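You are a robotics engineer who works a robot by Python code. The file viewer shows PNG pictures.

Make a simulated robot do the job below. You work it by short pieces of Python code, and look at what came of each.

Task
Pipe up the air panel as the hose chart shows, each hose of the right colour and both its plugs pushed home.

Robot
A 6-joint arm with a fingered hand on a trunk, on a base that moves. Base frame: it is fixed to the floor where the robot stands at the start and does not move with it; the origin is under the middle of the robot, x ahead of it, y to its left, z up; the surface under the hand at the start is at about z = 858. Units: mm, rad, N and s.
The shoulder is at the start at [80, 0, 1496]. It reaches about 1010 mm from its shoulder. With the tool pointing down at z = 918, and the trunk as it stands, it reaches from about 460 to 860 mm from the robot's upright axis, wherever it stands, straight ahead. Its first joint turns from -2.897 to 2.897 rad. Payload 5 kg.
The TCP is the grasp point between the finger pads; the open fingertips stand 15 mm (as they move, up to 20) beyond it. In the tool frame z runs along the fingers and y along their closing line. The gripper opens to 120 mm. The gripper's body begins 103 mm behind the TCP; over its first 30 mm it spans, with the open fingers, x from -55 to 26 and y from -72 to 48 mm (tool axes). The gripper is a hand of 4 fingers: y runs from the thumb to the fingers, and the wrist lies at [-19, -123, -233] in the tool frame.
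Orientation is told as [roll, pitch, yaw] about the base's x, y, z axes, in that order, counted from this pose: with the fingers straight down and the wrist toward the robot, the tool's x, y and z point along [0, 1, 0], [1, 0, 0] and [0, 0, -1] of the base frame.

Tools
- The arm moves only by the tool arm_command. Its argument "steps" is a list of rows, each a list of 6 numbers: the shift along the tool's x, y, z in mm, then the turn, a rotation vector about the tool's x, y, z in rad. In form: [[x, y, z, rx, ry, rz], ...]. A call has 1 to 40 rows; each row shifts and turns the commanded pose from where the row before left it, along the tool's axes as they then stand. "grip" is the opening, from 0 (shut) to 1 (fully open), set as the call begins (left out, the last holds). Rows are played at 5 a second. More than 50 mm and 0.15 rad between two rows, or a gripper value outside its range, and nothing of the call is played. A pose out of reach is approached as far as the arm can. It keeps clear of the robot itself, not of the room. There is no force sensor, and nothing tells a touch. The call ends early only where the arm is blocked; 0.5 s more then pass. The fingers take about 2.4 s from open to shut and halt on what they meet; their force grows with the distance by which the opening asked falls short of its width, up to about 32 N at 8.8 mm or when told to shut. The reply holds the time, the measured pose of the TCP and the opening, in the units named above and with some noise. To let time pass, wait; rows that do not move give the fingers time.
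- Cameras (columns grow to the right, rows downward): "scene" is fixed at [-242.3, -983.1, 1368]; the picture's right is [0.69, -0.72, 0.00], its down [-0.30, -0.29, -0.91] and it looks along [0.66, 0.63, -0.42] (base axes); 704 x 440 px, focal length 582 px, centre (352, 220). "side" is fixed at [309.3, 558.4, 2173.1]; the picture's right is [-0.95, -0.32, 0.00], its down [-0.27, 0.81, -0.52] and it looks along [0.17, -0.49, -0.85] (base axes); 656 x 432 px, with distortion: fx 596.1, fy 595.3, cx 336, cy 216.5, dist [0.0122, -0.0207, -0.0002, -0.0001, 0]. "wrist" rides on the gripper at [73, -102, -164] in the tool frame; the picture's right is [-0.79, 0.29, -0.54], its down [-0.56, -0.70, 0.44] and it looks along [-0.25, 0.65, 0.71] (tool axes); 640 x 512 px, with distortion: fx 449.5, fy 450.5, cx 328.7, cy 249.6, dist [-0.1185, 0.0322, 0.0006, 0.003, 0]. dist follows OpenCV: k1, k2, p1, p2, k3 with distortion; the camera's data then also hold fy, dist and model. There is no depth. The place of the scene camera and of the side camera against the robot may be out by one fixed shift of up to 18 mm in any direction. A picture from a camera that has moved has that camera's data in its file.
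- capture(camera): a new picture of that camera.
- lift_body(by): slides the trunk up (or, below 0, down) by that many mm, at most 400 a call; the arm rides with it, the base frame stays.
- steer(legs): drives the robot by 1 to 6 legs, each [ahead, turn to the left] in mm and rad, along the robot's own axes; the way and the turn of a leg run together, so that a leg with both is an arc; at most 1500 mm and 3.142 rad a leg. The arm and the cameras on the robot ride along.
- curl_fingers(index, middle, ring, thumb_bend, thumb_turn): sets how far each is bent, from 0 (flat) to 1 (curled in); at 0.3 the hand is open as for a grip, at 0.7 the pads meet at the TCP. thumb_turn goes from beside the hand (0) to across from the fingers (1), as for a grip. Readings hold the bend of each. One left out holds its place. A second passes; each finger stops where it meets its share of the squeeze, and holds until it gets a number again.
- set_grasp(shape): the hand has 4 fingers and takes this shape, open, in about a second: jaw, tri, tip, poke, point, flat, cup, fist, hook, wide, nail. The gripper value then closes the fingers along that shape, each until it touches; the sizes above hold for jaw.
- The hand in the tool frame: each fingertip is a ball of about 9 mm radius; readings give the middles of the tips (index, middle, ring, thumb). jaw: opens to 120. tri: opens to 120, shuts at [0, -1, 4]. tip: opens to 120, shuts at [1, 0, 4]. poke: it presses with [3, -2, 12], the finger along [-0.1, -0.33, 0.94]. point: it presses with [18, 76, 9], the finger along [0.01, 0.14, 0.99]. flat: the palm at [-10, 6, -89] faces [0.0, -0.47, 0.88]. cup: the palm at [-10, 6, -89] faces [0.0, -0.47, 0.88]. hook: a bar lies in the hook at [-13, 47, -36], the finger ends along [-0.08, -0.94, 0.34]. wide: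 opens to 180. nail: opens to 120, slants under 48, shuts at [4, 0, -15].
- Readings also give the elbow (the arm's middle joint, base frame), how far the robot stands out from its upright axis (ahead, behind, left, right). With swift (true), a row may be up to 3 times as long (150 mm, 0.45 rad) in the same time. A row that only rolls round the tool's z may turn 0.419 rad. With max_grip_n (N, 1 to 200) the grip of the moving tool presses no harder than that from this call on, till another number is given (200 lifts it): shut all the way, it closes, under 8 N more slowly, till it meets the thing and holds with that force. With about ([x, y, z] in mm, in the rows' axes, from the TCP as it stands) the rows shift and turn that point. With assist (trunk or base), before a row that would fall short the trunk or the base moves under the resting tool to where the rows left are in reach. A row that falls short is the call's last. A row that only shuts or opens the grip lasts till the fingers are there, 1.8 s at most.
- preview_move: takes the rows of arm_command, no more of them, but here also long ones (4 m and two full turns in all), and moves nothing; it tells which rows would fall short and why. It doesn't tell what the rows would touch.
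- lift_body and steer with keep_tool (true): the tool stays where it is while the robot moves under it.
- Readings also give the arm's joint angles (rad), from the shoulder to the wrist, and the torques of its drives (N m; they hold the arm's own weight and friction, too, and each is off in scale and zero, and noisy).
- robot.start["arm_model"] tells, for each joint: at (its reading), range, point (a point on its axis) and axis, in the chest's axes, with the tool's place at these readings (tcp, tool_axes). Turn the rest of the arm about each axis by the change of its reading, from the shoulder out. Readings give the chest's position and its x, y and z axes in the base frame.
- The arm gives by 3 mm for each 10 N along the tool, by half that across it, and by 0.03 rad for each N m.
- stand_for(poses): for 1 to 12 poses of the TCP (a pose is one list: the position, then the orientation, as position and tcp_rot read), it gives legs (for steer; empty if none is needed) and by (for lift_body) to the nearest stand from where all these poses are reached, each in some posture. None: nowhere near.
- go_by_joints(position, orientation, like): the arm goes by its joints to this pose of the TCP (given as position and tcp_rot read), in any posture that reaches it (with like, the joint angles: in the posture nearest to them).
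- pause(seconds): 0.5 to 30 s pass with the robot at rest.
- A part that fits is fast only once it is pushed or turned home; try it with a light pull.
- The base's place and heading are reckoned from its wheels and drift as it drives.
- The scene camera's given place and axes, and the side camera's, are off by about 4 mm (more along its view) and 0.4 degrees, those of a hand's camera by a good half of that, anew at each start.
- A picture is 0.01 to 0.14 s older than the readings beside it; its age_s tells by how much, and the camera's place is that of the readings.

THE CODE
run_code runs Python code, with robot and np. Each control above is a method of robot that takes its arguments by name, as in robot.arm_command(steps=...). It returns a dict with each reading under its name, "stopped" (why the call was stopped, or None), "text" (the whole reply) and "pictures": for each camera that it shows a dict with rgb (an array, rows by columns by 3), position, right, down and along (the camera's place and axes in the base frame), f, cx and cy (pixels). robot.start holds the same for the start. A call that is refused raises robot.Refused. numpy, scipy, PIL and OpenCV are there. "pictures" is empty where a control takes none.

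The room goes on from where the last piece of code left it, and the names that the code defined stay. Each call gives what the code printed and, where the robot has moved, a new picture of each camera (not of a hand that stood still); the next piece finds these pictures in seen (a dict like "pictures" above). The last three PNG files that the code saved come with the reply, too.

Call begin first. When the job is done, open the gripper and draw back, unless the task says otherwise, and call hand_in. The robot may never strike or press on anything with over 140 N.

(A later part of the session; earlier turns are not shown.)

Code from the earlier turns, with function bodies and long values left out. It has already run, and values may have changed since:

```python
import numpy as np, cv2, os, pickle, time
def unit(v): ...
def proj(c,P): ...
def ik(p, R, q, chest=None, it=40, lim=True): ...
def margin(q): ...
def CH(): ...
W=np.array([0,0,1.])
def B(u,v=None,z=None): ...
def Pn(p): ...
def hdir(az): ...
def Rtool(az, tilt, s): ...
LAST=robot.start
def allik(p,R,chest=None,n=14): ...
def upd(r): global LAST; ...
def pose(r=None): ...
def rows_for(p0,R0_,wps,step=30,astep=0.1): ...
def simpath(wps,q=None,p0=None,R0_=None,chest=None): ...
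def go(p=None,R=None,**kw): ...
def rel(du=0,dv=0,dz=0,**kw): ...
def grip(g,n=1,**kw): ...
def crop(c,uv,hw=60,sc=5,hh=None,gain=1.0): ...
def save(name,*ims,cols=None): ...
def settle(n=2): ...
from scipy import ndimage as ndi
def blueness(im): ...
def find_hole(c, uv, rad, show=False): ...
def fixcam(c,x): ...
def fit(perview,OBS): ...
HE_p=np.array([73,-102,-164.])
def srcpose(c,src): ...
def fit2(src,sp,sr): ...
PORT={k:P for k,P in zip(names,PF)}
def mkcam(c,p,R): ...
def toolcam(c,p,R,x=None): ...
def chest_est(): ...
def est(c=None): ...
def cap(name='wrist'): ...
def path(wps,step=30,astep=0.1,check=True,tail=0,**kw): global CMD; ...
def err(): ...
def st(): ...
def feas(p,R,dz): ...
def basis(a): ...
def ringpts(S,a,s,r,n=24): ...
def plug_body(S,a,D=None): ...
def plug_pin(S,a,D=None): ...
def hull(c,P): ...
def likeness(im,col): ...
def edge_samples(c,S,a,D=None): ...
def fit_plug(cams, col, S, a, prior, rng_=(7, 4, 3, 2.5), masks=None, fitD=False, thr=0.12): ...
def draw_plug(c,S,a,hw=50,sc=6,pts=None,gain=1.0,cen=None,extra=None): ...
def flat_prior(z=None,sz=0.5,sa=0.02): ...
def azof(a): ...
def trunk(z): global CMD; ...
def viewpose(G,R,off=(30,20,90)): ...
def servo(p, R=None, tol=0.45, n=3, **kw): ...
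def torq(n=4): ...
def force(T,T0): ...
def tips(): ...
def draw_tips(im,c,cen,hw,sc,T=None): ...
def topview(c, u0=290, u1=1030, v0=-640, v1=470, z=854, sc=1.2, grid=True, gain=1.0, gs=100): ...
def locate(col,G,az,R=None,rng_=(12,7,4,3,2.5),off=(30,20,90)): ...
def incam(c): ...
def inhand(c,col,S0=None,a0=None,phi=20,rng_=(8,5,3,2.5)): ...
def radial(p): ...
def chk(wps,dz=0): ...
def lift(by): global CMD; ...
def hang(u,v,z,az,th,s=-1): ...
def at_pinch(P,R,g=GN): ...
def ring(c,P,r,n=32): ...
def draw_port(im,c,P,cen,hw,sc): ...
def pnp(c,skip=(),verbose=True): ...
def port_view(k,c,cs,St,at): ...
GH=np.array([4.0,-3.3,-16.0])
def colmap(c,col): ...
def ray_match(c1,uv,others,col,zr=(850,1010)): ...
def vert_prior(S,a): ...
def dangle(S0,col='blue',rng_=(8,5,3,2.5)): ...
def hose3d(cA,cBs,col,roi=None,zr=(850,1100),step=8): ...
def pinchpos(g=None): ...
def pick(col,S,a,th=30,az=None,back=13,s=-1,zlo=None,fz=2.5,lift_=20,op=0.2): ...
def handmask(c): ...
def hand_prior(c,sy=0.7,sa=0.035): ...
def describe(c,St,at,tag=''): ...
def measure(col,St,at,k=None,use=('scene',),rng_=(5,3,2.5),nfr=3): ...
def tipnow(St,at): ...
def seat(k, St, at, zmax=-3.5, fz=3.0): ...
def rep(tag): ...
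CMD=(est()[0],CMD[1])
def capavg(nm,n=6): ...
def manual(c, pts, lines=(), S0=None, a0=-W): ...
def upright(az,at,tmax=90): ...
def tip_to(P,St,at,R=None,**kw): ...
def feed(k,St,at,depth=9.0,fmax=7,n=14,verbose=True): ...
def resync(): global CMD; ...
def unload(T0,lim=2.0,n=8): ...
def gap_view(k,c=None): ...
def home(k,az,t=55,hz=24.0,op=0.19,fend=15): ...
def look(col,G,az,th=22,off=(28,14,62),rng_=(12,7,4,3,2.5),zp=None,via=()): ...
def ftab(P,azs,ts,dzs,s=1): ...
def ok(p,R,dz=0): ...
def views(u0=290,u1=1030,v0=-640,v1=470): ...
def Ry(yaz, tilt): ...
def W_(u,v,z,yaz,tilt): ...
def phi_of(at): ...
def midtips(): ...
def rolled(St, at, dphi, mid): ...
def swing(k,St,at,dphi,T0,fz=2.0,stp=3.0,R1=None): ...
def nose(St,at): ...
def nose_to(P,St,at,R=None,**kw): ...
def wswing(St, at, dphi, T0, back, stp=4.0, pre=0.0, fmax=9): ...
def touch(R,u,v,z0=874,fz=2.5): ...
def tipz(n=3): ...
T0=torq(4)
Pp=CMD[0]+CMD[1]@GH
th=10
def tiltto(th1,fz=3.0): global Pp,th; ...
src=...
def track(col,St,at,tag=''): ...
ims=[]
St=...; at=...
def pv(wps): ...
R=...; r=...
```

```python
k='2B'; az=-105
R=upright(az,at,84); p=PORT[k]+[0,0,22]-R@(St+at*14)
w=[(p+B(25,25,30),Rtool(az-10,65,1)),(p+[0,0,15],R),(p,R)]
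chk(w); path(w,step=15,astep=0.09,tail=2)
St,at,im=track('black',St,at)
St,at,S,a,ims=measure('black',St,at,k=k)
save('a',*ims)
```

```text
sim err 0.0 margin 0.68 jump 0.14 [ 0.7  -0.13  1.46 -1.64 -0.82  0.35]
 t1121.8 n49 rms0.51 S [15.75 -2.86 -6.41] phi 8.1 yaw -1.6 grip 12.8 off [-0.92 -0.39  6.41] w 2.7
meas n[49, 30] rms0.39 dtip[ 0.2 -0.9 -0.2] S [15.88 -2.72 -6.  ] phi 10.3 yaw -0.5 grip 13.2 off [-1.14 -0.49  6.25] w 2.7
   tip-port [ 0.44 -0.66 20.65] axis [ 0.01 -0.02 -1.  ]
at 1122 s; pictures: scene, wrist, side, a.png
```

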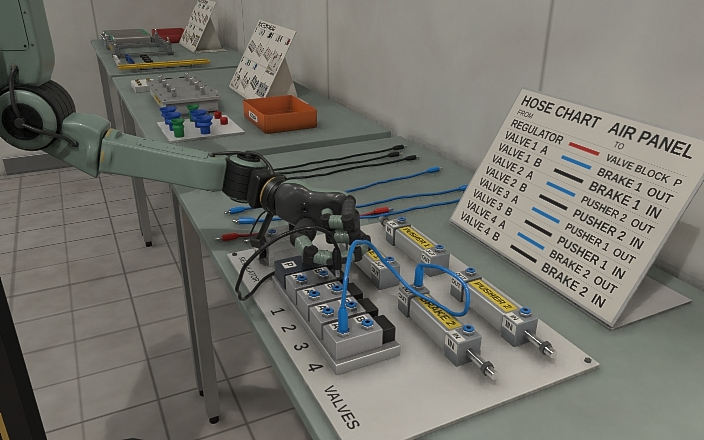

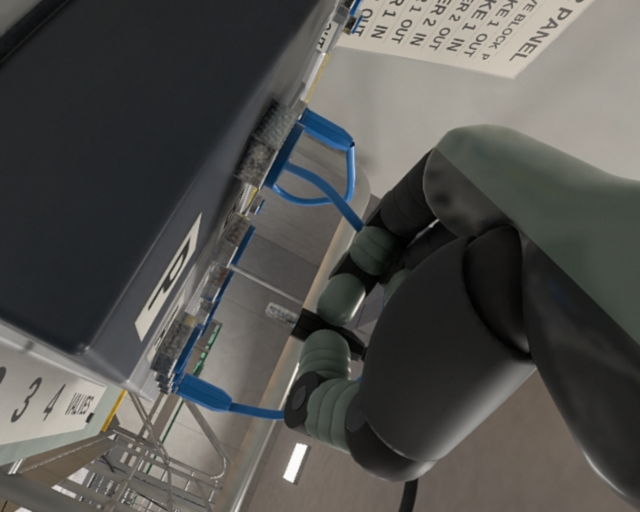

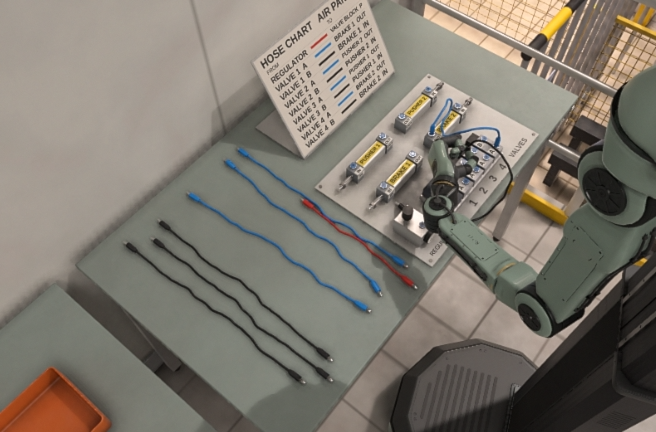

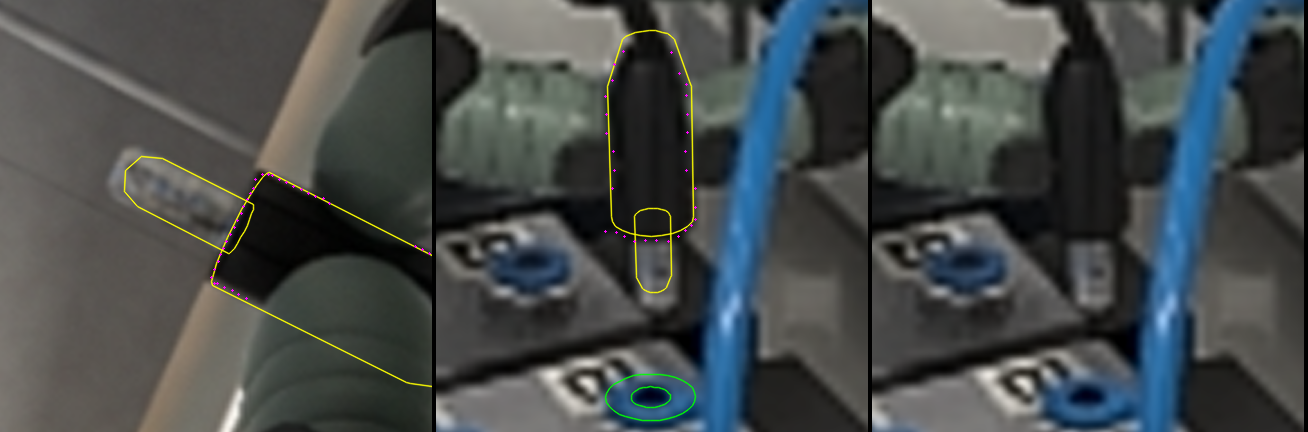

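```python
tip_to(PORT[k]+[0,0,5.5],St,at,step=5,tail=1)
z,f,T0=feed(k,St,at,depth=7.0,fmax=5.5,n=10)
cs=capavg('scene',4); p,R=est(); S=p+R@St; a=R@at; cen=proj(cs,S)[0]
save('a',draw_port(draw_plug(cs,S,a,24,9,cen=cen),cs,PORT[k],cen,24,9),crop(cs,cen,24,9,gain=1.4))
```

```text
feed z:F 4.4:-0.0 3.1:0.3 1.1:-0.2 0.3:0.3 -1.4:0.2 -2.5:2.5 -3.6:3.9 -6.4:1.7 -6.5:3.8 -8.0:5.8 last F [-0.11 -0.33  5.84] xy [ 0.67 -0.15]
at 1139 s; pictures: scene, wrist, side, a.png
```

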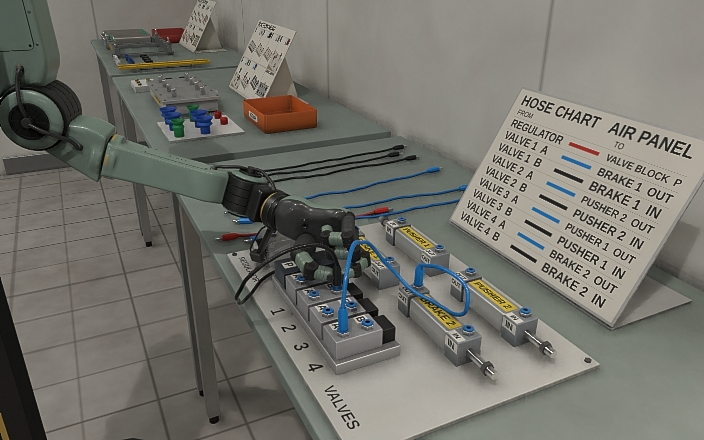

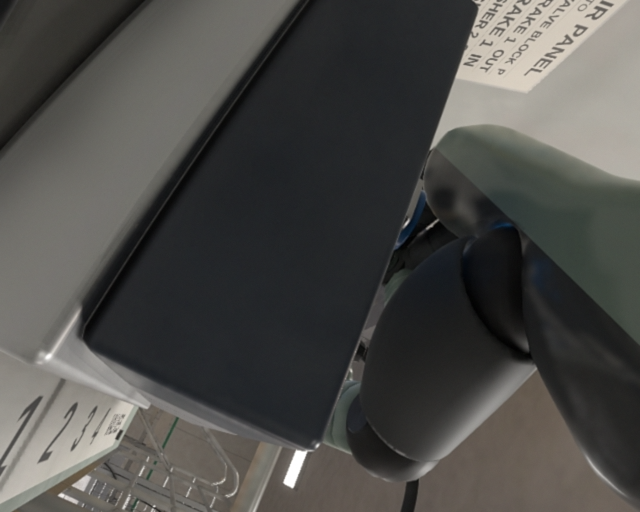

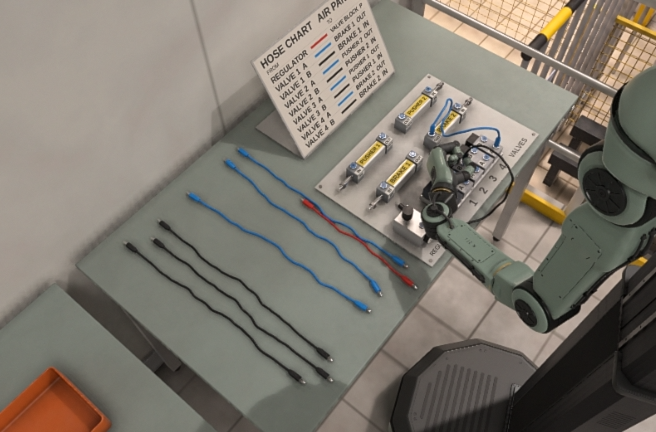

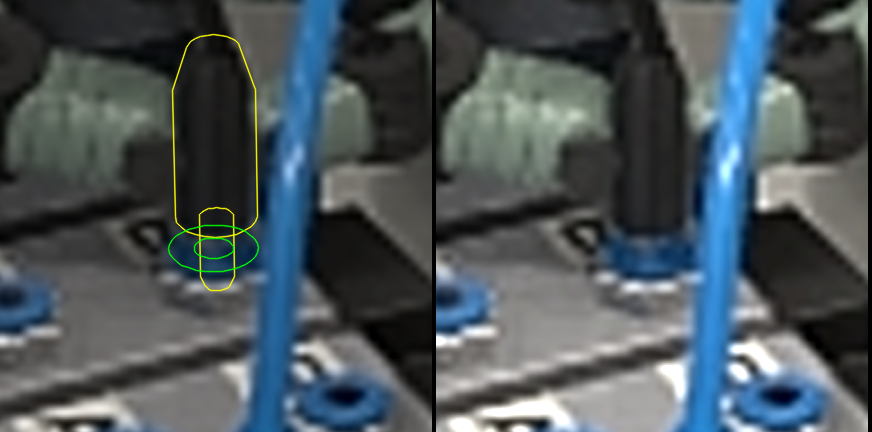

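```python
src='''
def regrip(k,az,t=46,hz=20.5,deep=1.0,op=0.19,n=200):
    grip(op,max_grip_n=200); settle(1); resync(); R=Rtool(az,t,1); Pp=PORT[k]+[0,0,hz]+hdir(az)*deep
    servo(Pp-R@GH,R,step=5,astep=0.06); T0=torq(4); ims=[gap_view(k)]
    grip(0,max_grip_n=n); settle(2); print('closed w',LAST['gripper_width'],'F',force(torq(2),T0)); ims.append(gap_view(k))
    p,R=est(); St,at=R.T@(PORT[k]+[0,0,5]-p),R.T@(-W)
    return St,at,T0,ims
def extract(T0,n=9):
    log=[]; z0=pinchpos(GH)[2]
    for i in range(n):
        rel(dz=1.7,check=False); f=force(torq(2),T0); log.append('%.1f:%.1f'%(pinchpos(GH)[2]-z0,f[2]))
        if f[2]<-9: print('holds'); break
    print('out',' '.join(log)); return f
'''
open('lib26.py','w').write(src); exec(src)
unload(T0)
St,at,T0,ims=regrip(k,-108,n=26)
f=extract(T0)
if f[2]>-5: rel(dz=10,step=6,check=False)
St,at,im=track('black',St,at)
save('a',*ims,im)
```

```text
closed w 5.0 F [ 1.06 -0.8   0.54]
out 0.6:-0.8 2.1:-3.0 6.1:2.2 6.9:0.9 9.4:-0.4 11.1:0.7 12.4:1.2 15.1:-1.0 16.8:0.3
 t1170.2 n50 rms0.33 S [12.8  -3.89 -4.57] phi 44.8 yaw -2.5 grip 13.9 off [-0.97  0.32  1.  ] w 2.8
at 1171 s; pictures: scene, wrist, side, a.png
```

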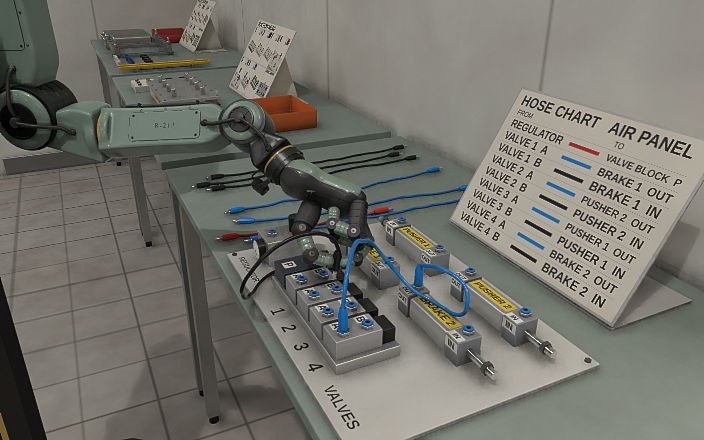

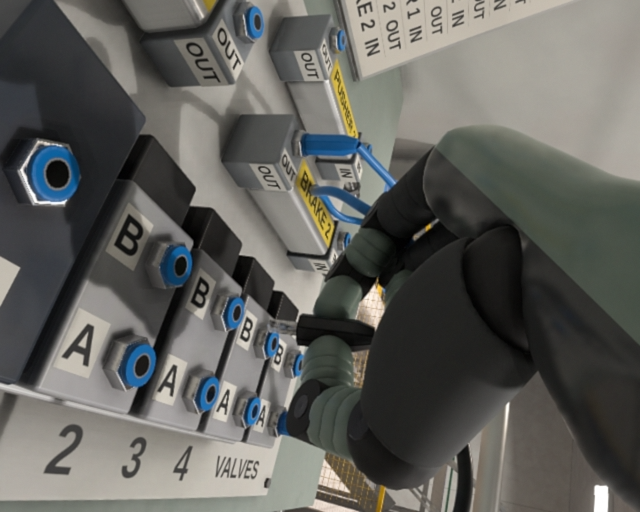

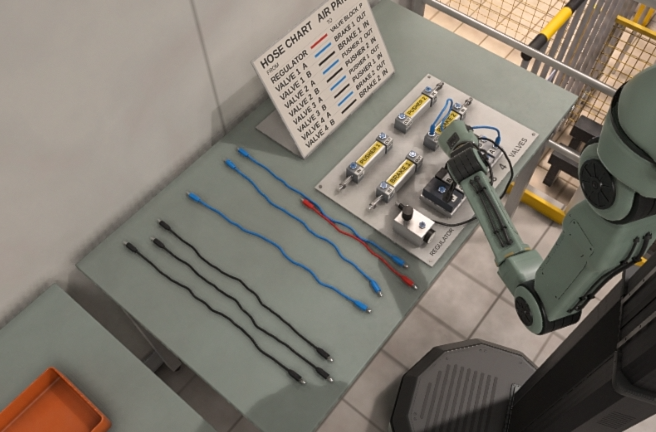

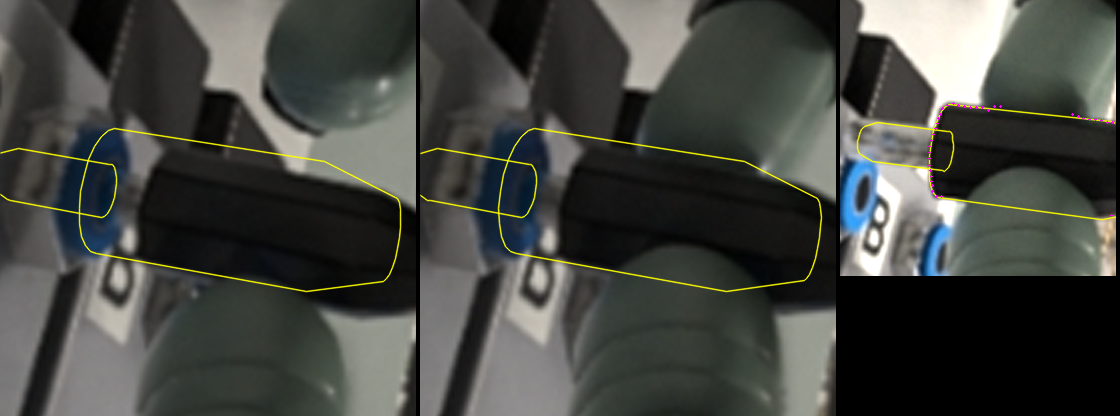

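```python
k='4B'; az=-138; ims=[]
R=Rtool(az,46,1); p=PORT[k]+[0,0,22]-R@(St+at*14)
w=[(CMD[0]+B(0,5,85),Rtool(-120,46,1)),(p+B(5,-8,90),R)]
chk(w+[(p,R)]); path(w,step=18,astep=0.09,tail=1); St,at,im=track('black',St,at); ims.append(im)
R=upright(az,at,62); tip_to(PORT[k]+B(4,-6,55),St,at,R,step=15); tip_to(PORT[k]+[0,0,22],St,at,R,step=10,tail=1)
St,at,im=track('black',St,at); ims.append(im)
St,at,S,a,im=measure('black',St,at,k=k)
save('a',*ims,*im)
```

```text
sim err 0.0 margin 0.63 jump 0.13 [ 0.97  0.2   1.41 -0.88 -1.12  0.14]
 t1177.4 n47 rms0.35 S [12.68 -4.72 -5.31] phi 44.8 yaw -2.9 grip 14.0 off [-0.85  0.18  0.87] w 2.2
 t1181.8 n47 rms0.30 S [12.38 -4.74 -5.  ] phi 45.1 yaw -2.8 grip 14.0 off [-1.1   0.15  1.11] w 2.1
meas n[47, 34] rms0.40 dtip[0.1 0.7 0.1] S [12.04 -5.17 -5.44] phi 45.7 yaw -3.9 grip 13.5 off [-0.98 -0.06  0.95] w 2.1
   tip-port [-1.05  1.91 22.33] axis [-0.04  0.01 -1.  ]
at 1185 s; pictures: scene, wrist, side, a.png
```

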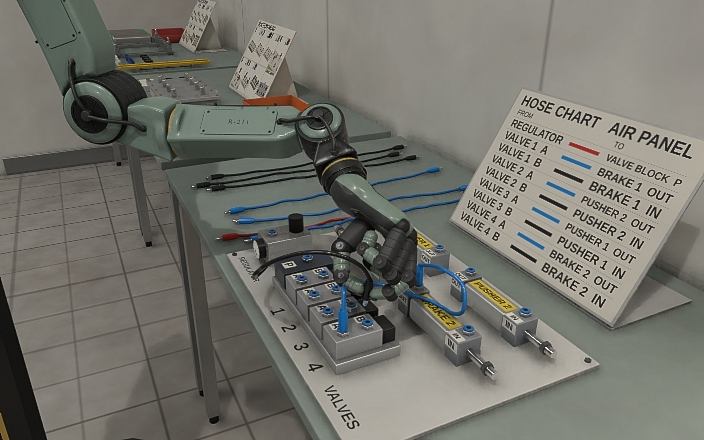

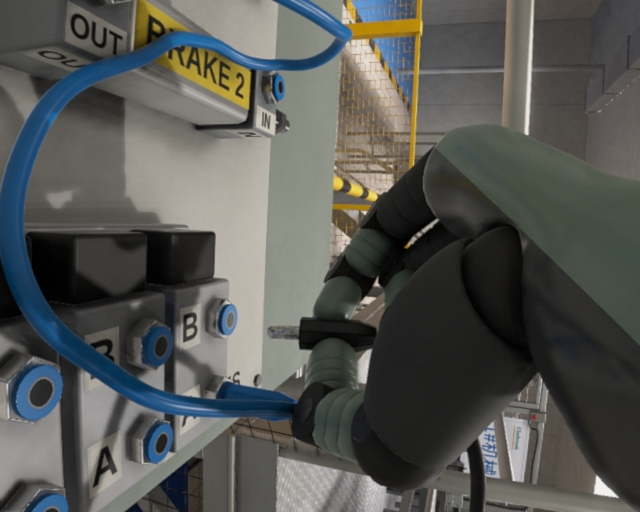

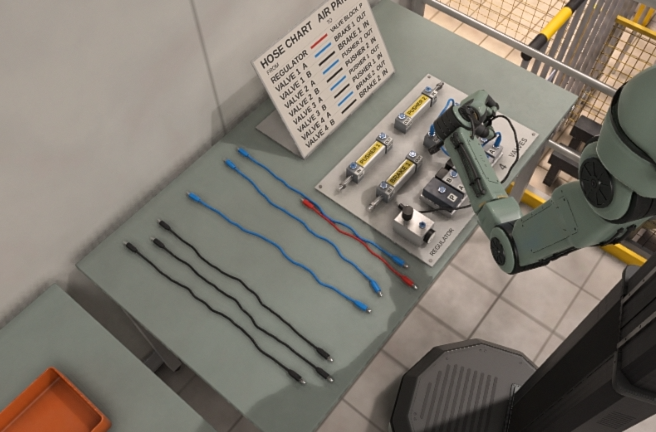

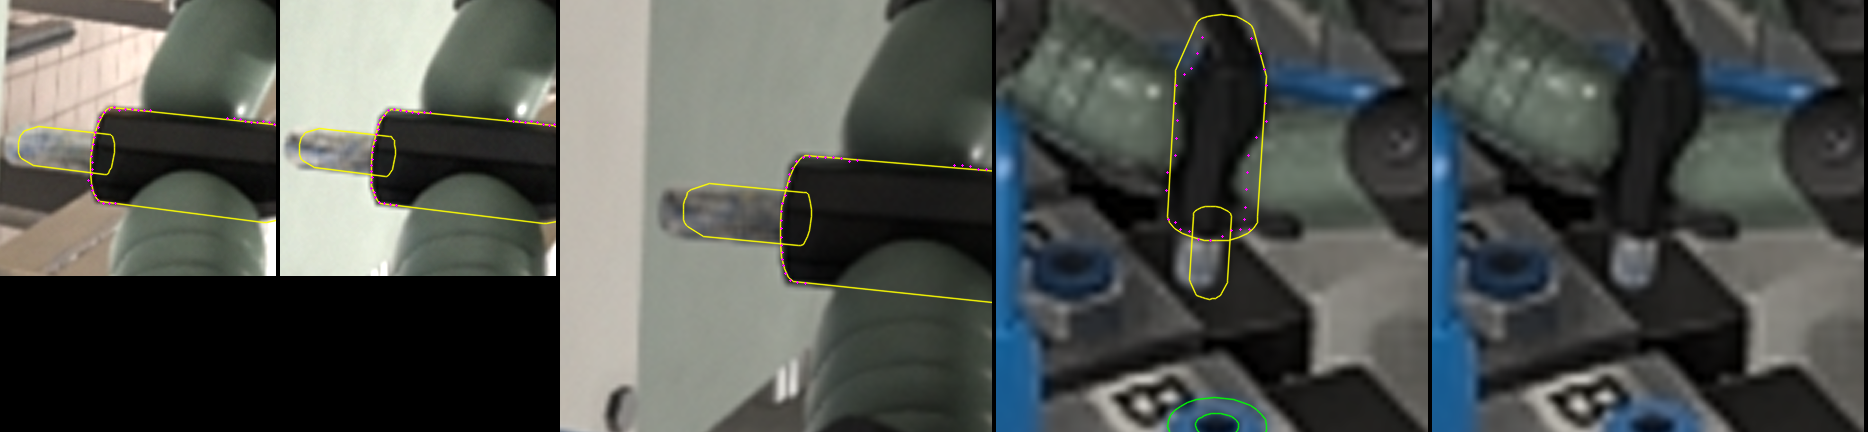

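```python
c=pnp(capavg('wrist',4)); cs=capavg('scene',12)
def gridcrop(c,cen,hw,sc,gain=1.0,gam=1.0,step=5):
    cen=np.round(cen); im=crop(c,cen,hw,sc).astype(float); im=np.ascontiguousarray(np.clip(255*(im*gain/255)**gam,0,255).astype(np.uint8))
    for x in range(int(np.ceil((cen[0]-hw)/step)*step),int(cen[0]+hw),step):
        X=int((x-cen[0]+hw)*sc); cv2.line(im,(X,0),(X,8),(255,255,0),1); cv2.putText(im,str(x),(X-12,20),0,0.35,(255,255,0),1,cv2.LINE_AA)
    for y in range(int(np.ceil((cen[1]-hw)/step)*step),int(cen[1]+hw),step):
        Y=int((y-cen[1]+hw)*sc); cv2.line(im,(0,Y),(8,Y),(255,255,0),1); cv2.putText(im,str(y),(10,Y+4),0,0.35,(255,255,0),1,cv2.LINE_AA)
    return im
print(proj(cs,[S+a*16,S,S-a*32,PORT[k]]),proj(c,[S+a*16,S,S-a*32])); print(LAST['fingertips'])
save('a',gridcrop(cs,proj(cs,S-a*6)[0],22,16,1.6,0.7),gridcrop(c,(320,332),60,6,1.3,0.7,10))
```

```text
pnp ['2B', '3A', '3B', '4B', 'B2IN'] shift [-0.13  0.14 -0.43] res 0.17
[[365.99 308.04]
 [366.6  297.9 ]
 [367.87 277.1 ]
 [367.13 321.14]] [[268.12 328.45]
 [302.03 331.66]
 [375.24 338.23]]
[[6.6, 7.1, -14.8], [-11.4, -2.8, -69.8], [-32.5, -5.2, -77.5], [0.5, -17.3, -17.4]]
at 1195 s; pictures: a.png
```

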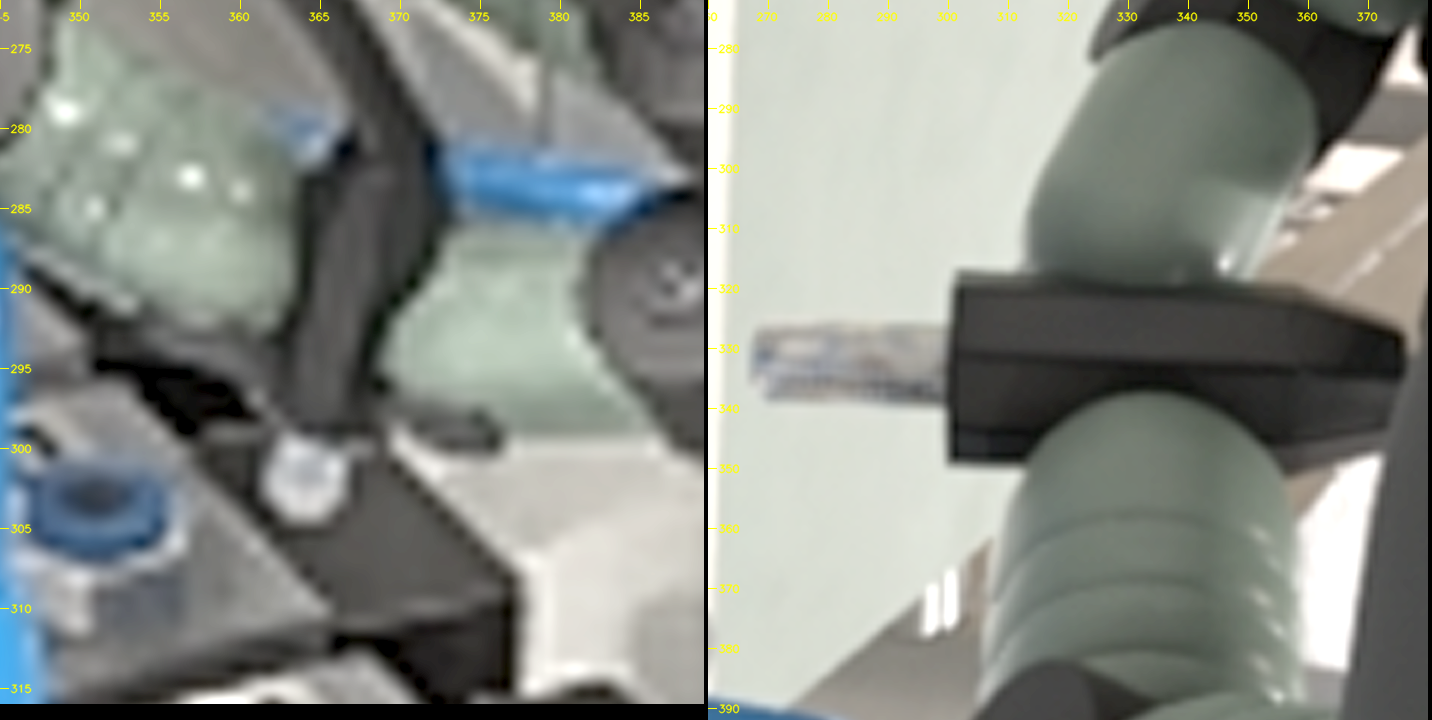

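```python
src='''
def meantips(n=4): return np.mean([settle(1)['fingertips'] for i in range(n)],0)
def deep_prior(tp,sy=1.0,sa=0.07,so=2.5):
    ti,tt=tp[0],tp[3]; n=unit(ti-tt); mid=(ti+tt)/2+n*0.5
    def pr(S,a):
        s=(mid-S)@a; d=S+a*s-mid
        return np.r_[(d@n)/sy,(d-n*(d@n))/so,(a@n)/sa]
    return pr,mid
def pin_tip(c,S,a,span=9):
    # the pin's end along the projected axis: strongest colour step near the expected place
    A,T=proj(c,[S,S+a*14]); d=unit(T-A); nn=np.array([-d[1],d[0]]); px=np.linalg.norm(proj(c,S+a*14+basis(a)[0]*0)[0]-T)
    sc=c['f']/((S-c['position'])@c['along']); ts=np.arange(-span,span+8,0.25); ws=np.linspace(-1.3,1.3,5)*sc; wo=np.r_[-5.2,-4.4,4.4,5.2]*sc
    im=cv2.GaussianBlur(c['rgb'].astype(np.float32),(0,0),0.5)
    def prof(ws):
        X=T+ts[:,None,None]*d+ws[None,:,None]*nn
        return np.stack([ndi.map_coordinates(im[...,j],[X[...,1],X[...,0]],order=1,mode='nearest') for j in range(3)],-1)
    I=prof(ws); best=None; sco=[]
    for i in range(8,len(ts)-24):
        bg=I[i+4:i+24].mean((0,1)); sco.append(np.abs(I[i-8:i-2]-bg).mean()-np.abs(I[i+2:i+24]-bg).mean()*1.5)
    i=int(np.argmax(sco)); return T+ts[8+i]*d,sco[i]
'''
open('lib27.py','w').write(src); exec(src)
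grip(0,max_grip_n=14); settle(3); tp=meantips(); print(tp[[0,3]],LAST['gripper_width'])
c=pnp(capavg('wrist',2)); cs=capavg('scene',5); p,R=c['est']
pr,mid=deep_prior(tp); n=unit(tp[0]-tp[3]); a0=unit(np.array([0.8,0,0.6])-n*(np.array([0.8,0,0.6])@n))
St,at,inf=fit_plug([incam(c)],'black',mid+a0*14,a0,pr,rng_=(6,4,2.5),masks=[handmask(c)])
describe(c,St,at,'deep n%d rms%.2f'%(inf['n'],inf['rms'])); S,a=p+R@St,R@at
print(Pn(S+a*14-PORT[k]),Pn(a),pin_tip(c,S,a),proj(c,S+a*14))
cen=np.round(proj(cs,S-a*6)[0])
save('a',gridcrop(cs,cen,22,12,1.6,0.7),draw_plug(cs,S,a,22,12,cen=cen,gain=1.8),draw_plug(c,S,a,60,4,cen=(320,332),gain=1.5),gridcrop(c,(320,332),60,4,1.3,0.7,10))
```

```text
[[ 11.2    5.7  -14.6 ]
 [ -0.67 -17.05 -16.73]] 1.2
pnp ['2B', '3A', '3B', '4B', 'B2IN'] shift [0.05 0.39 0.39] res 0.14
deep n47 rms0.54 S [ 16.09 -11.13 -13.64] phi 3.6 yaw -31.4 grip 12.7 off [0.03 0.21 1.6 ] w 1.2
[ 2.97 22.01 29.79] [ 0.09  0.74 -0.67] (array([263.39, 332.61]), np.float32(63.595688)) [[268.64 332.61]]
at 1203 s; pictures: scene, wrist, side
```

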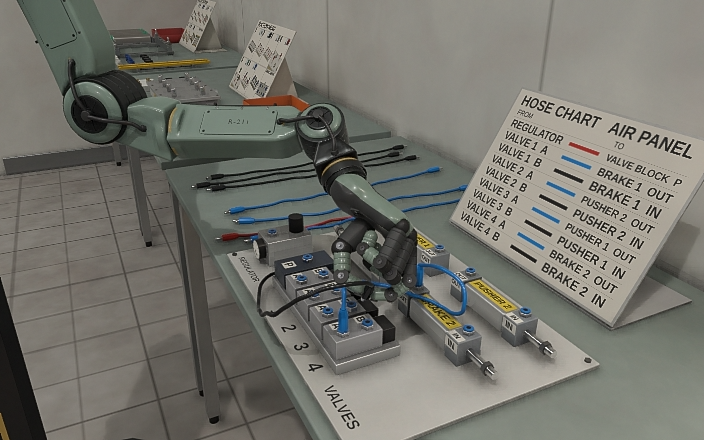

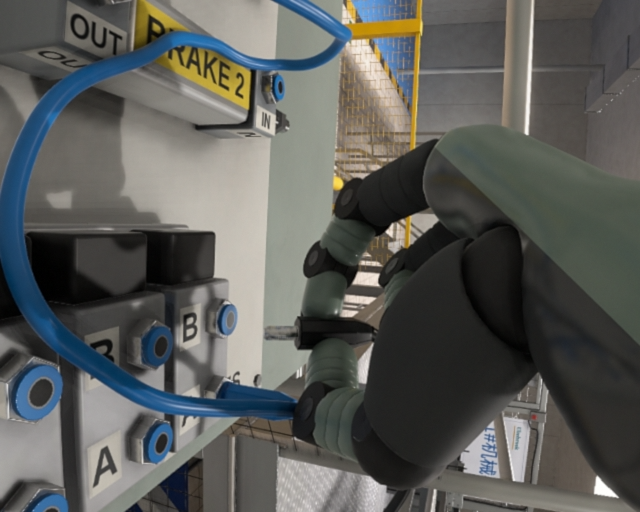

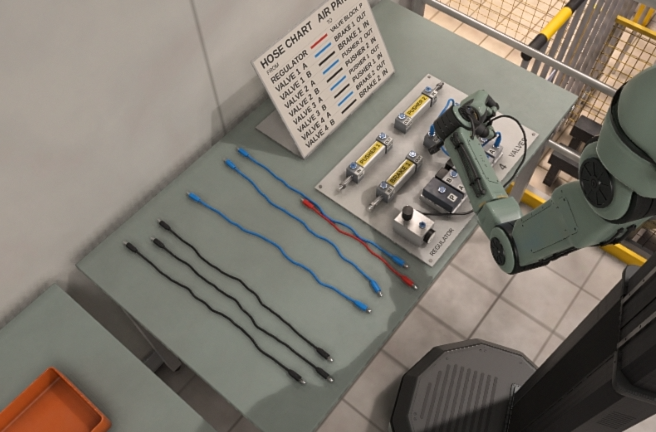

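```python
print(settle(1)['fingertips'])
grip(0,max_grip_n=6)
for i in range(4): r=settle(2); print(r['time'],r['fingertips'][0],r['fingertips'][3],r['gripper_width'])
c=cap(); cs=capavg('scene',3)
save('a',gridcrop(cs,(368,292),26,10,1.6,0.7),gridcrop(c,(320,325),65,4,1.3,0.7,10))
```

```text
[[11.2, 5.7, -14.6], [-11.4, -2.8, -69.8], [-32.5, -5.2, -77.5], [-0.9, -16.9, -17.4]]
1204.7 [5.6, 6.9, -13.0] [1.1, -17.4, -15.8] 1.8
1205.3 [5.6, 6.9, -13.0] [1.1, -17.4, -15.8] 1.8
1205.8 [5.6, 6.9, -13.0] [1.1, -17.4, -15.8] 1.8
1206.3 [5.6, 6.9, -13.0] [1.1, -17.4, -15.8] 1.8
at 1206 s; pictures: scene, wrist, side, a.png
```

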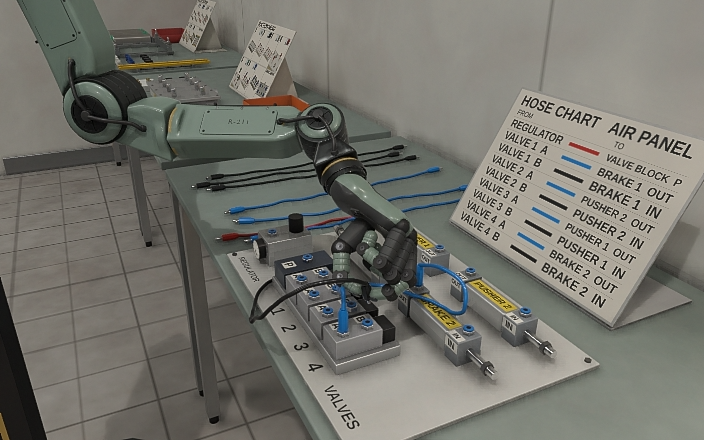

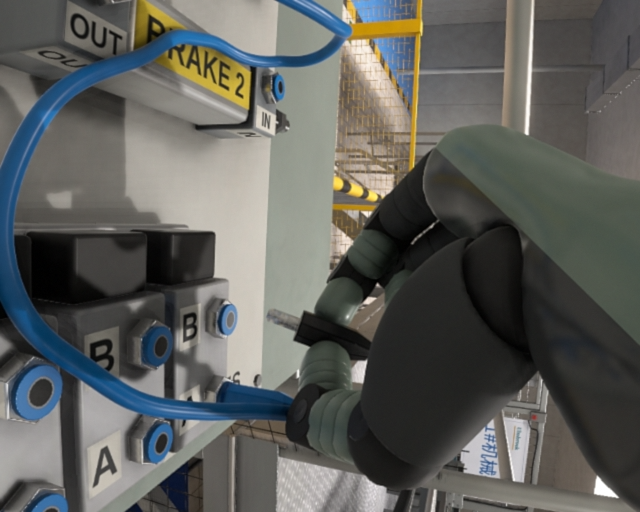

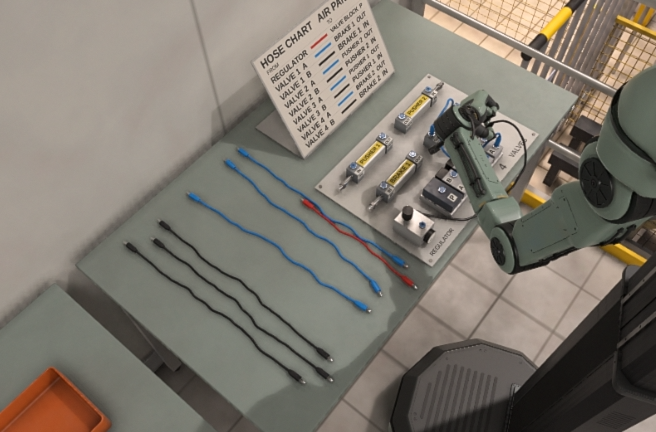

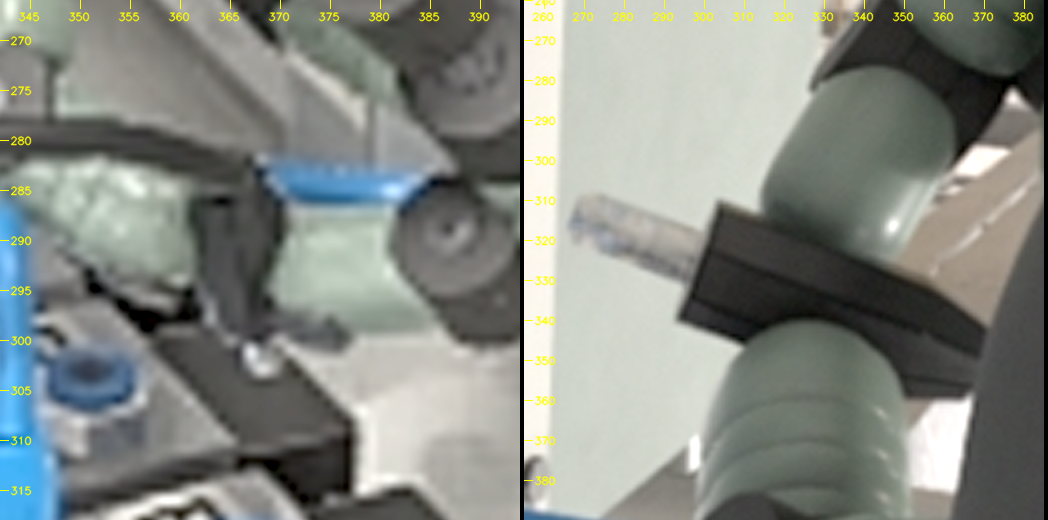

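```python
c=pnp(c)
St,at,S,a=manual(c,[(c,14,(266.5,314)),(c,0,(298.6,325.7)),(cs,9,(368,302))],[(c,(366,352)),(cs,(365.3,285))],S0=PORT[k]+[0,0,38])
print(Pn(S-PORT[k]),Pn(a),np.linalg.norm(S-c['position']))
cen=np.array([368,292.]); save('a',draw_plug(cs,S,a,26,10,cen=cen,gain=1.8),draw_plug(c,S,a,65,4,cen=(320,325),gain=1.5))
```

```text
pnp ['2B', '3A', '3B', '4B', 'B2IN'] shift [0.06 0.45 0.15] res 0.16
res [ 0.7  0.1 -0.9  0.2  0.7 -0.4  0.3  0.5]
manual S [15.65 -4.76 -6.69] phi 18.6 yaw -2.5 grip 14.0 off [-1.05  0.22  3.16] w 1.8
[ 2.05  3.15 34.7 ] [ 0.32  0.3  -0.9 ] 195.0746337301434
at 1206 s; pictures: a.png
```

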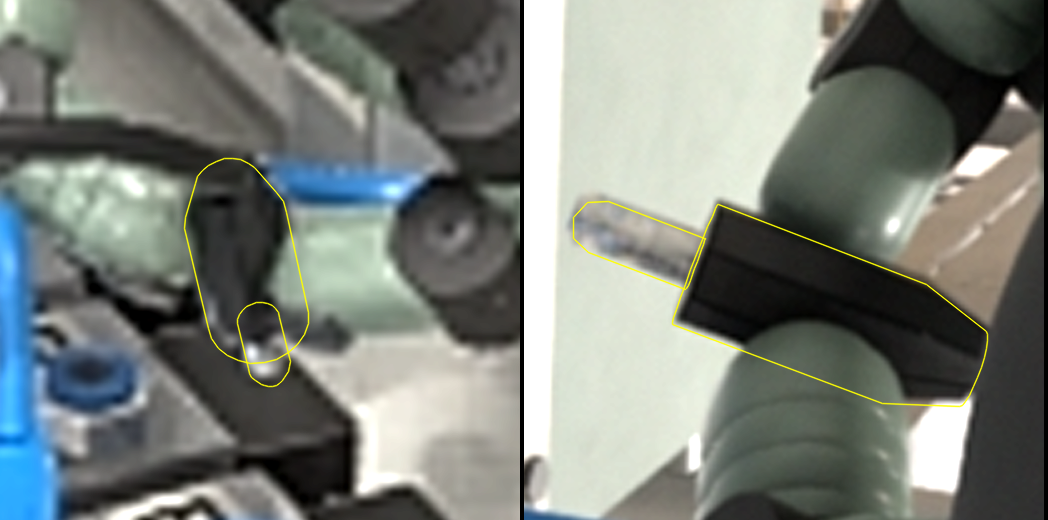

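```python
src='''
def pin_line(c,S,a,span=3.0):
    sc=c['f']/((S-c['position'])@c['along']); P=proj(c,[S+a*s for s in np.linspace(5,11,7)]); d=unit(P[-1]-P[0]); nn=np.array([-d[1],d[0]])
    im=c['rgb'].astype(np.float32).mean(2); xs=np.arange(-span-6,span+6.01,0.1)
    X=P[:,None,:]+xs[None,:,None]*nn; I=ndi.map_coordinates(im,[X[...,1],X[...,0]],order=3,mode='nearest')
    g=np.abs(I[:,10:]-I[:,:-10]); xg=xs[5:-5]; hw=2.8*sc; o=np.arange(-span,span+.01,0.1)
    gl=np.array([np.interp(o-hw,xg,x) for x in g]).mean(0); gr=np.array([np.interp(o+hw,xg,x) for x in g]).mean(0)
    s=np.sqrt(gl*gr)*np.exp(-0.5*(o/(span*1.1))**2); i=int(s.argmax())
    return P[3]+o[i]*nn,nn,float(s[i]),float(o[i])
def measure2(col,St,at,k=None,sa=0.07,nfr=3,scene='scene'):
    c=pnp(cap(),verbose=False); p,R=c['est']; pr,mid=hand_prior(c,sy=0.9,sa=sa); m=handmask(c); ct=incam(c)
    St,at,inf=fit_plug([ct],col,St,at,hand_prior(c)[0],rng_=(5,3),masks=[m]); S,a=p+R@St,R@at
    cs=capavg(scene,nfr); T,q=pin_tip(c,S,a); L,nn,ql,o=pin_line(cs,S,a); S1=S+a*14
    d=unit(T-proj(c,S)[0]); wt=(q>12)/1.2; wl=(ql>9)/0.4
    def prior(S,a): return np.r_[pr(R.T@(S-p),R.T@a),(proj(c,S+a*14.5)[0]-T)@d*wt,(proj(cs,S+a*8)[0]-L)@nn*wl]
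    S,a,inf=fit_plug([c],col,S,a,prior,rng_=(3,2.5,2),masks=[m]); St,at=R.T@(S-p),R.T@a
    describe(c,St,at,'m2 n%d rms%.2f tipq%.0f lineq%.0f(%.1f) res%s'%(inf['n'],inf['rms'],q,ql,o,prior(S,a)[[0,4,5,6]].round(1)))
    cen=proj(c,S+a*3)[0]; ims=[draw_plug(c,S,a,54,4,[T],cen=cen,gain=1.4 if col=='black' else 1)]
    if k: draw_port(ims[0],c,PORT[k],cen,54,4); print('   tip-port',Pn(S+a*14-PORT[k]),'axis',Pn(a),'moved',Pn(S+a*14-S1))
    cen=proj(cs,S)[0]; im=draw_plug(cs,S,a,24,9,[L],cen=cen,gain=1.4)
    if k: draw_port(im,cs,PORT[k],cen,24,9)
    return St,at,S,a,ims+[im,crop(cs,cen,24,9,gain=1.4)]
'''
open('lib28.py','w').write(src); exec(src)
grip(0,max_grip_n=9)
az=-145; R=upright(az,at,70)
tip_to(PORT[k]+[0,0,20],St,at,R,step=8,astep=0.08,tail=1)
St,at,S,a,ims=measure2('black',St,at,k=k); print(LAST['fingertips'])
save('a',*ims)
```

```text
m2 n50 rms0.38 tipq9 lineq65(0.6) res[ 0.1  0.3 -0.  -1.2] S [15.48 -4.62 -6.3 ] phi 25.6 yaw -1.2 grip 14.5 off [-1.06 -0.    2.21] w 1.8
   tip-port [-1.28 -1.82 20.9 ] axis [-0.08 -0.07 -0.99] moved [-1.63 -2.46 -0.28]
[[5.8, 7.0, -13.9], [-11.4, -2.8, -69.8], [-32.5, -5.2, -77.5], [1.1, -17.4, -15.8]]
at 1209 s; pictures: scene, wrist, side, a.png
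```

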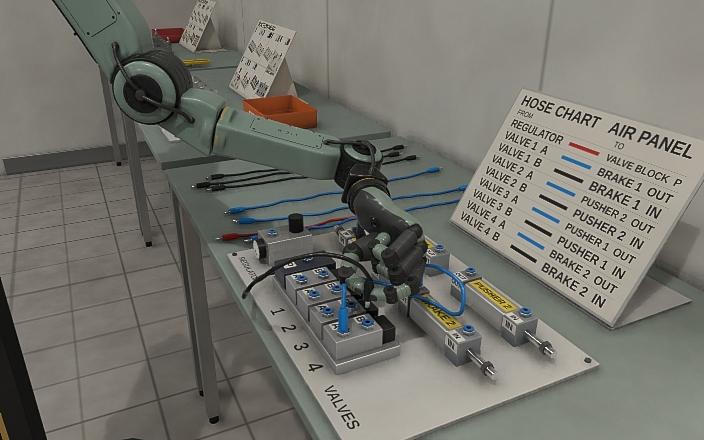

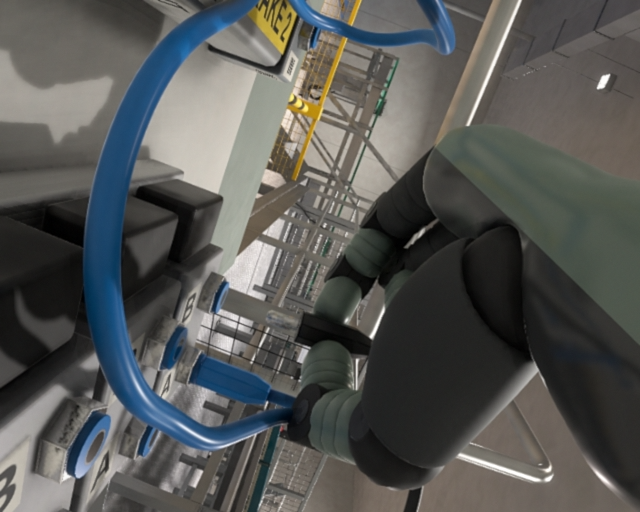

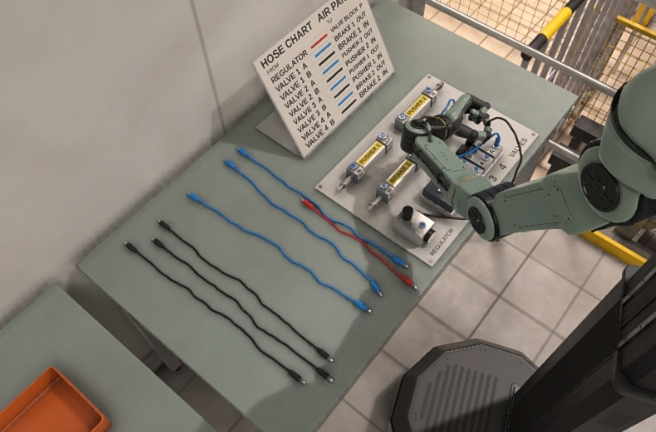

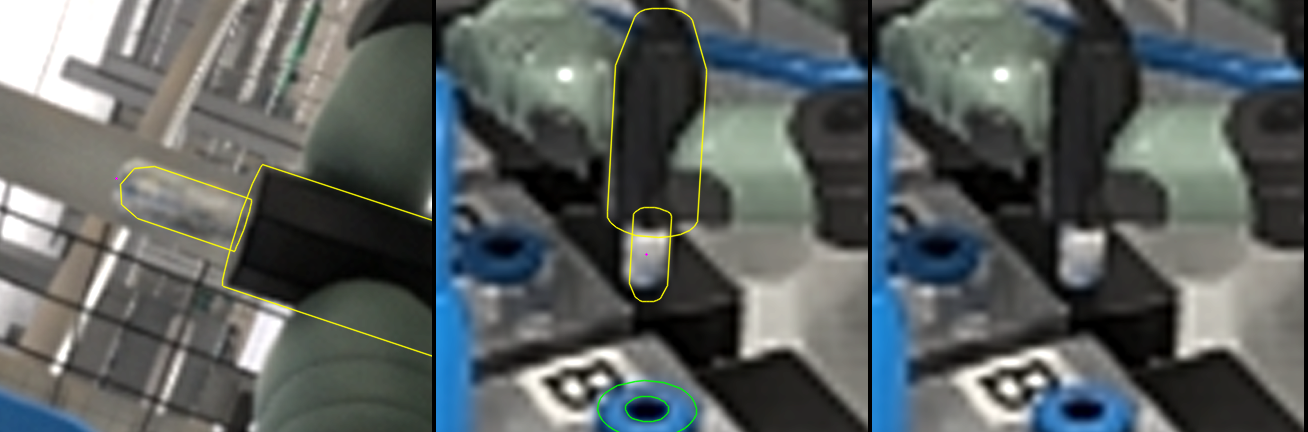

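```python
St=St+unit(HE_p-St)*1.0
R=upright(az,at,70); tip_to(PORT[k]+[0,0,5],St,at,R,step=6,astep=0.06,tail=1)
z,f,T0=feed(k,St,at,depth=8.5,fmax=6,n=13)
cs=capavg('scene',3); c=cap(); p,R=est(); S=p+R@St; a=R@at; cen=proj(cs,S)[0]
save('a',gap_view(k,c),crop(cs,cen,24,9,gain=1.4))
```

```text
feed z:F 3.6:-0.0 1.1:0.8 0.2:0.1 -1.2:1.8 -1.5:3.7 -1.7:5.5 last F [-0.53 -1.59  5.52] xy [ 1.22 -1.5 ]
at 1220 s; pictures: scene, wrist, side, a.png
```

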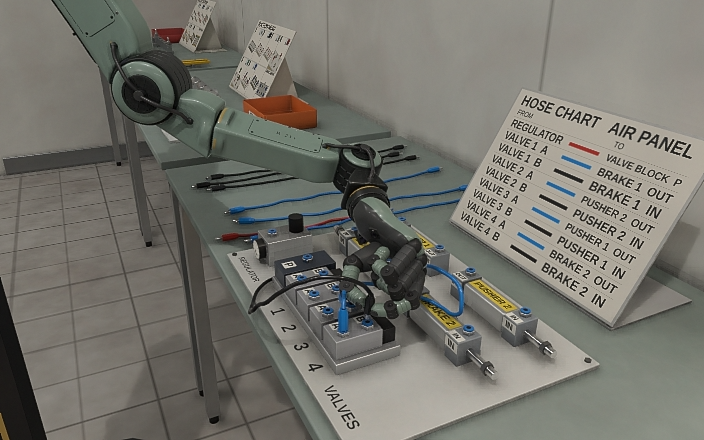

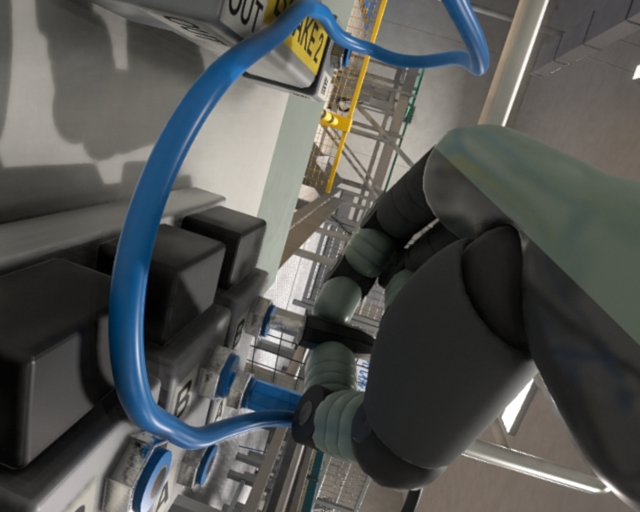

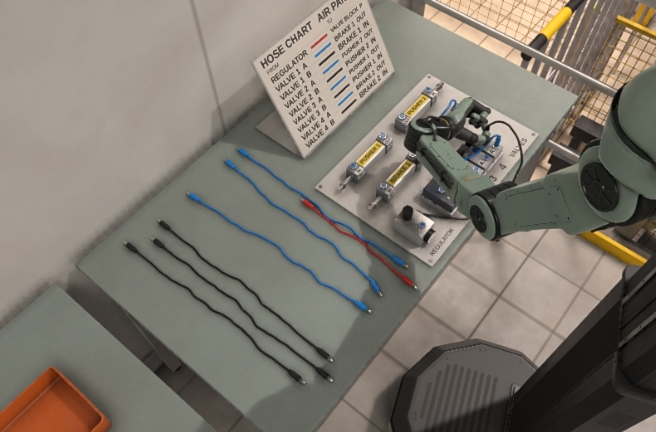

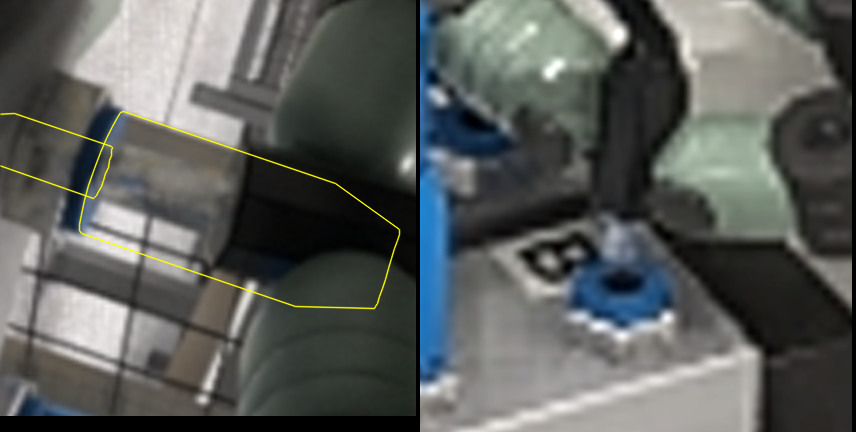

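```python
unload(T0); rel(dz=3,check=False,tail=1)
c=pnp(capavg('wrist',2)); cs=capavg('scene',8); p,R=c['est']; S=p+R@St; a=R@at
print(Pn(S+a*14-PORT[k]),proj(cs,[PORT[k],S,S+a*14]),proj(c,[PORT[k],S,S+a*14]),LAST['fingertips'])
save('a',gridcrop(cs,(367,308),18,18,1.5,0.7),gridcrop(c,(315,330),60,6,1.3,0.7,10))
```

```text
pnp: none
[ 0.02 -0.25  1.73] [[367.13 321.14]
 [367.51 311.51]
 [367.25 320.17]] [[263.   314.71]
 [297.7  326.09]
 [266.94 315.75]] [[5.8, 7.0, -13.9], [-11.4, -2.8, -69.8], [-32.5, -5.2, -77.5], [0.3, -18.2, -16.3]]
at 1223 s; pictures: scene, wrist, side, a.png
```

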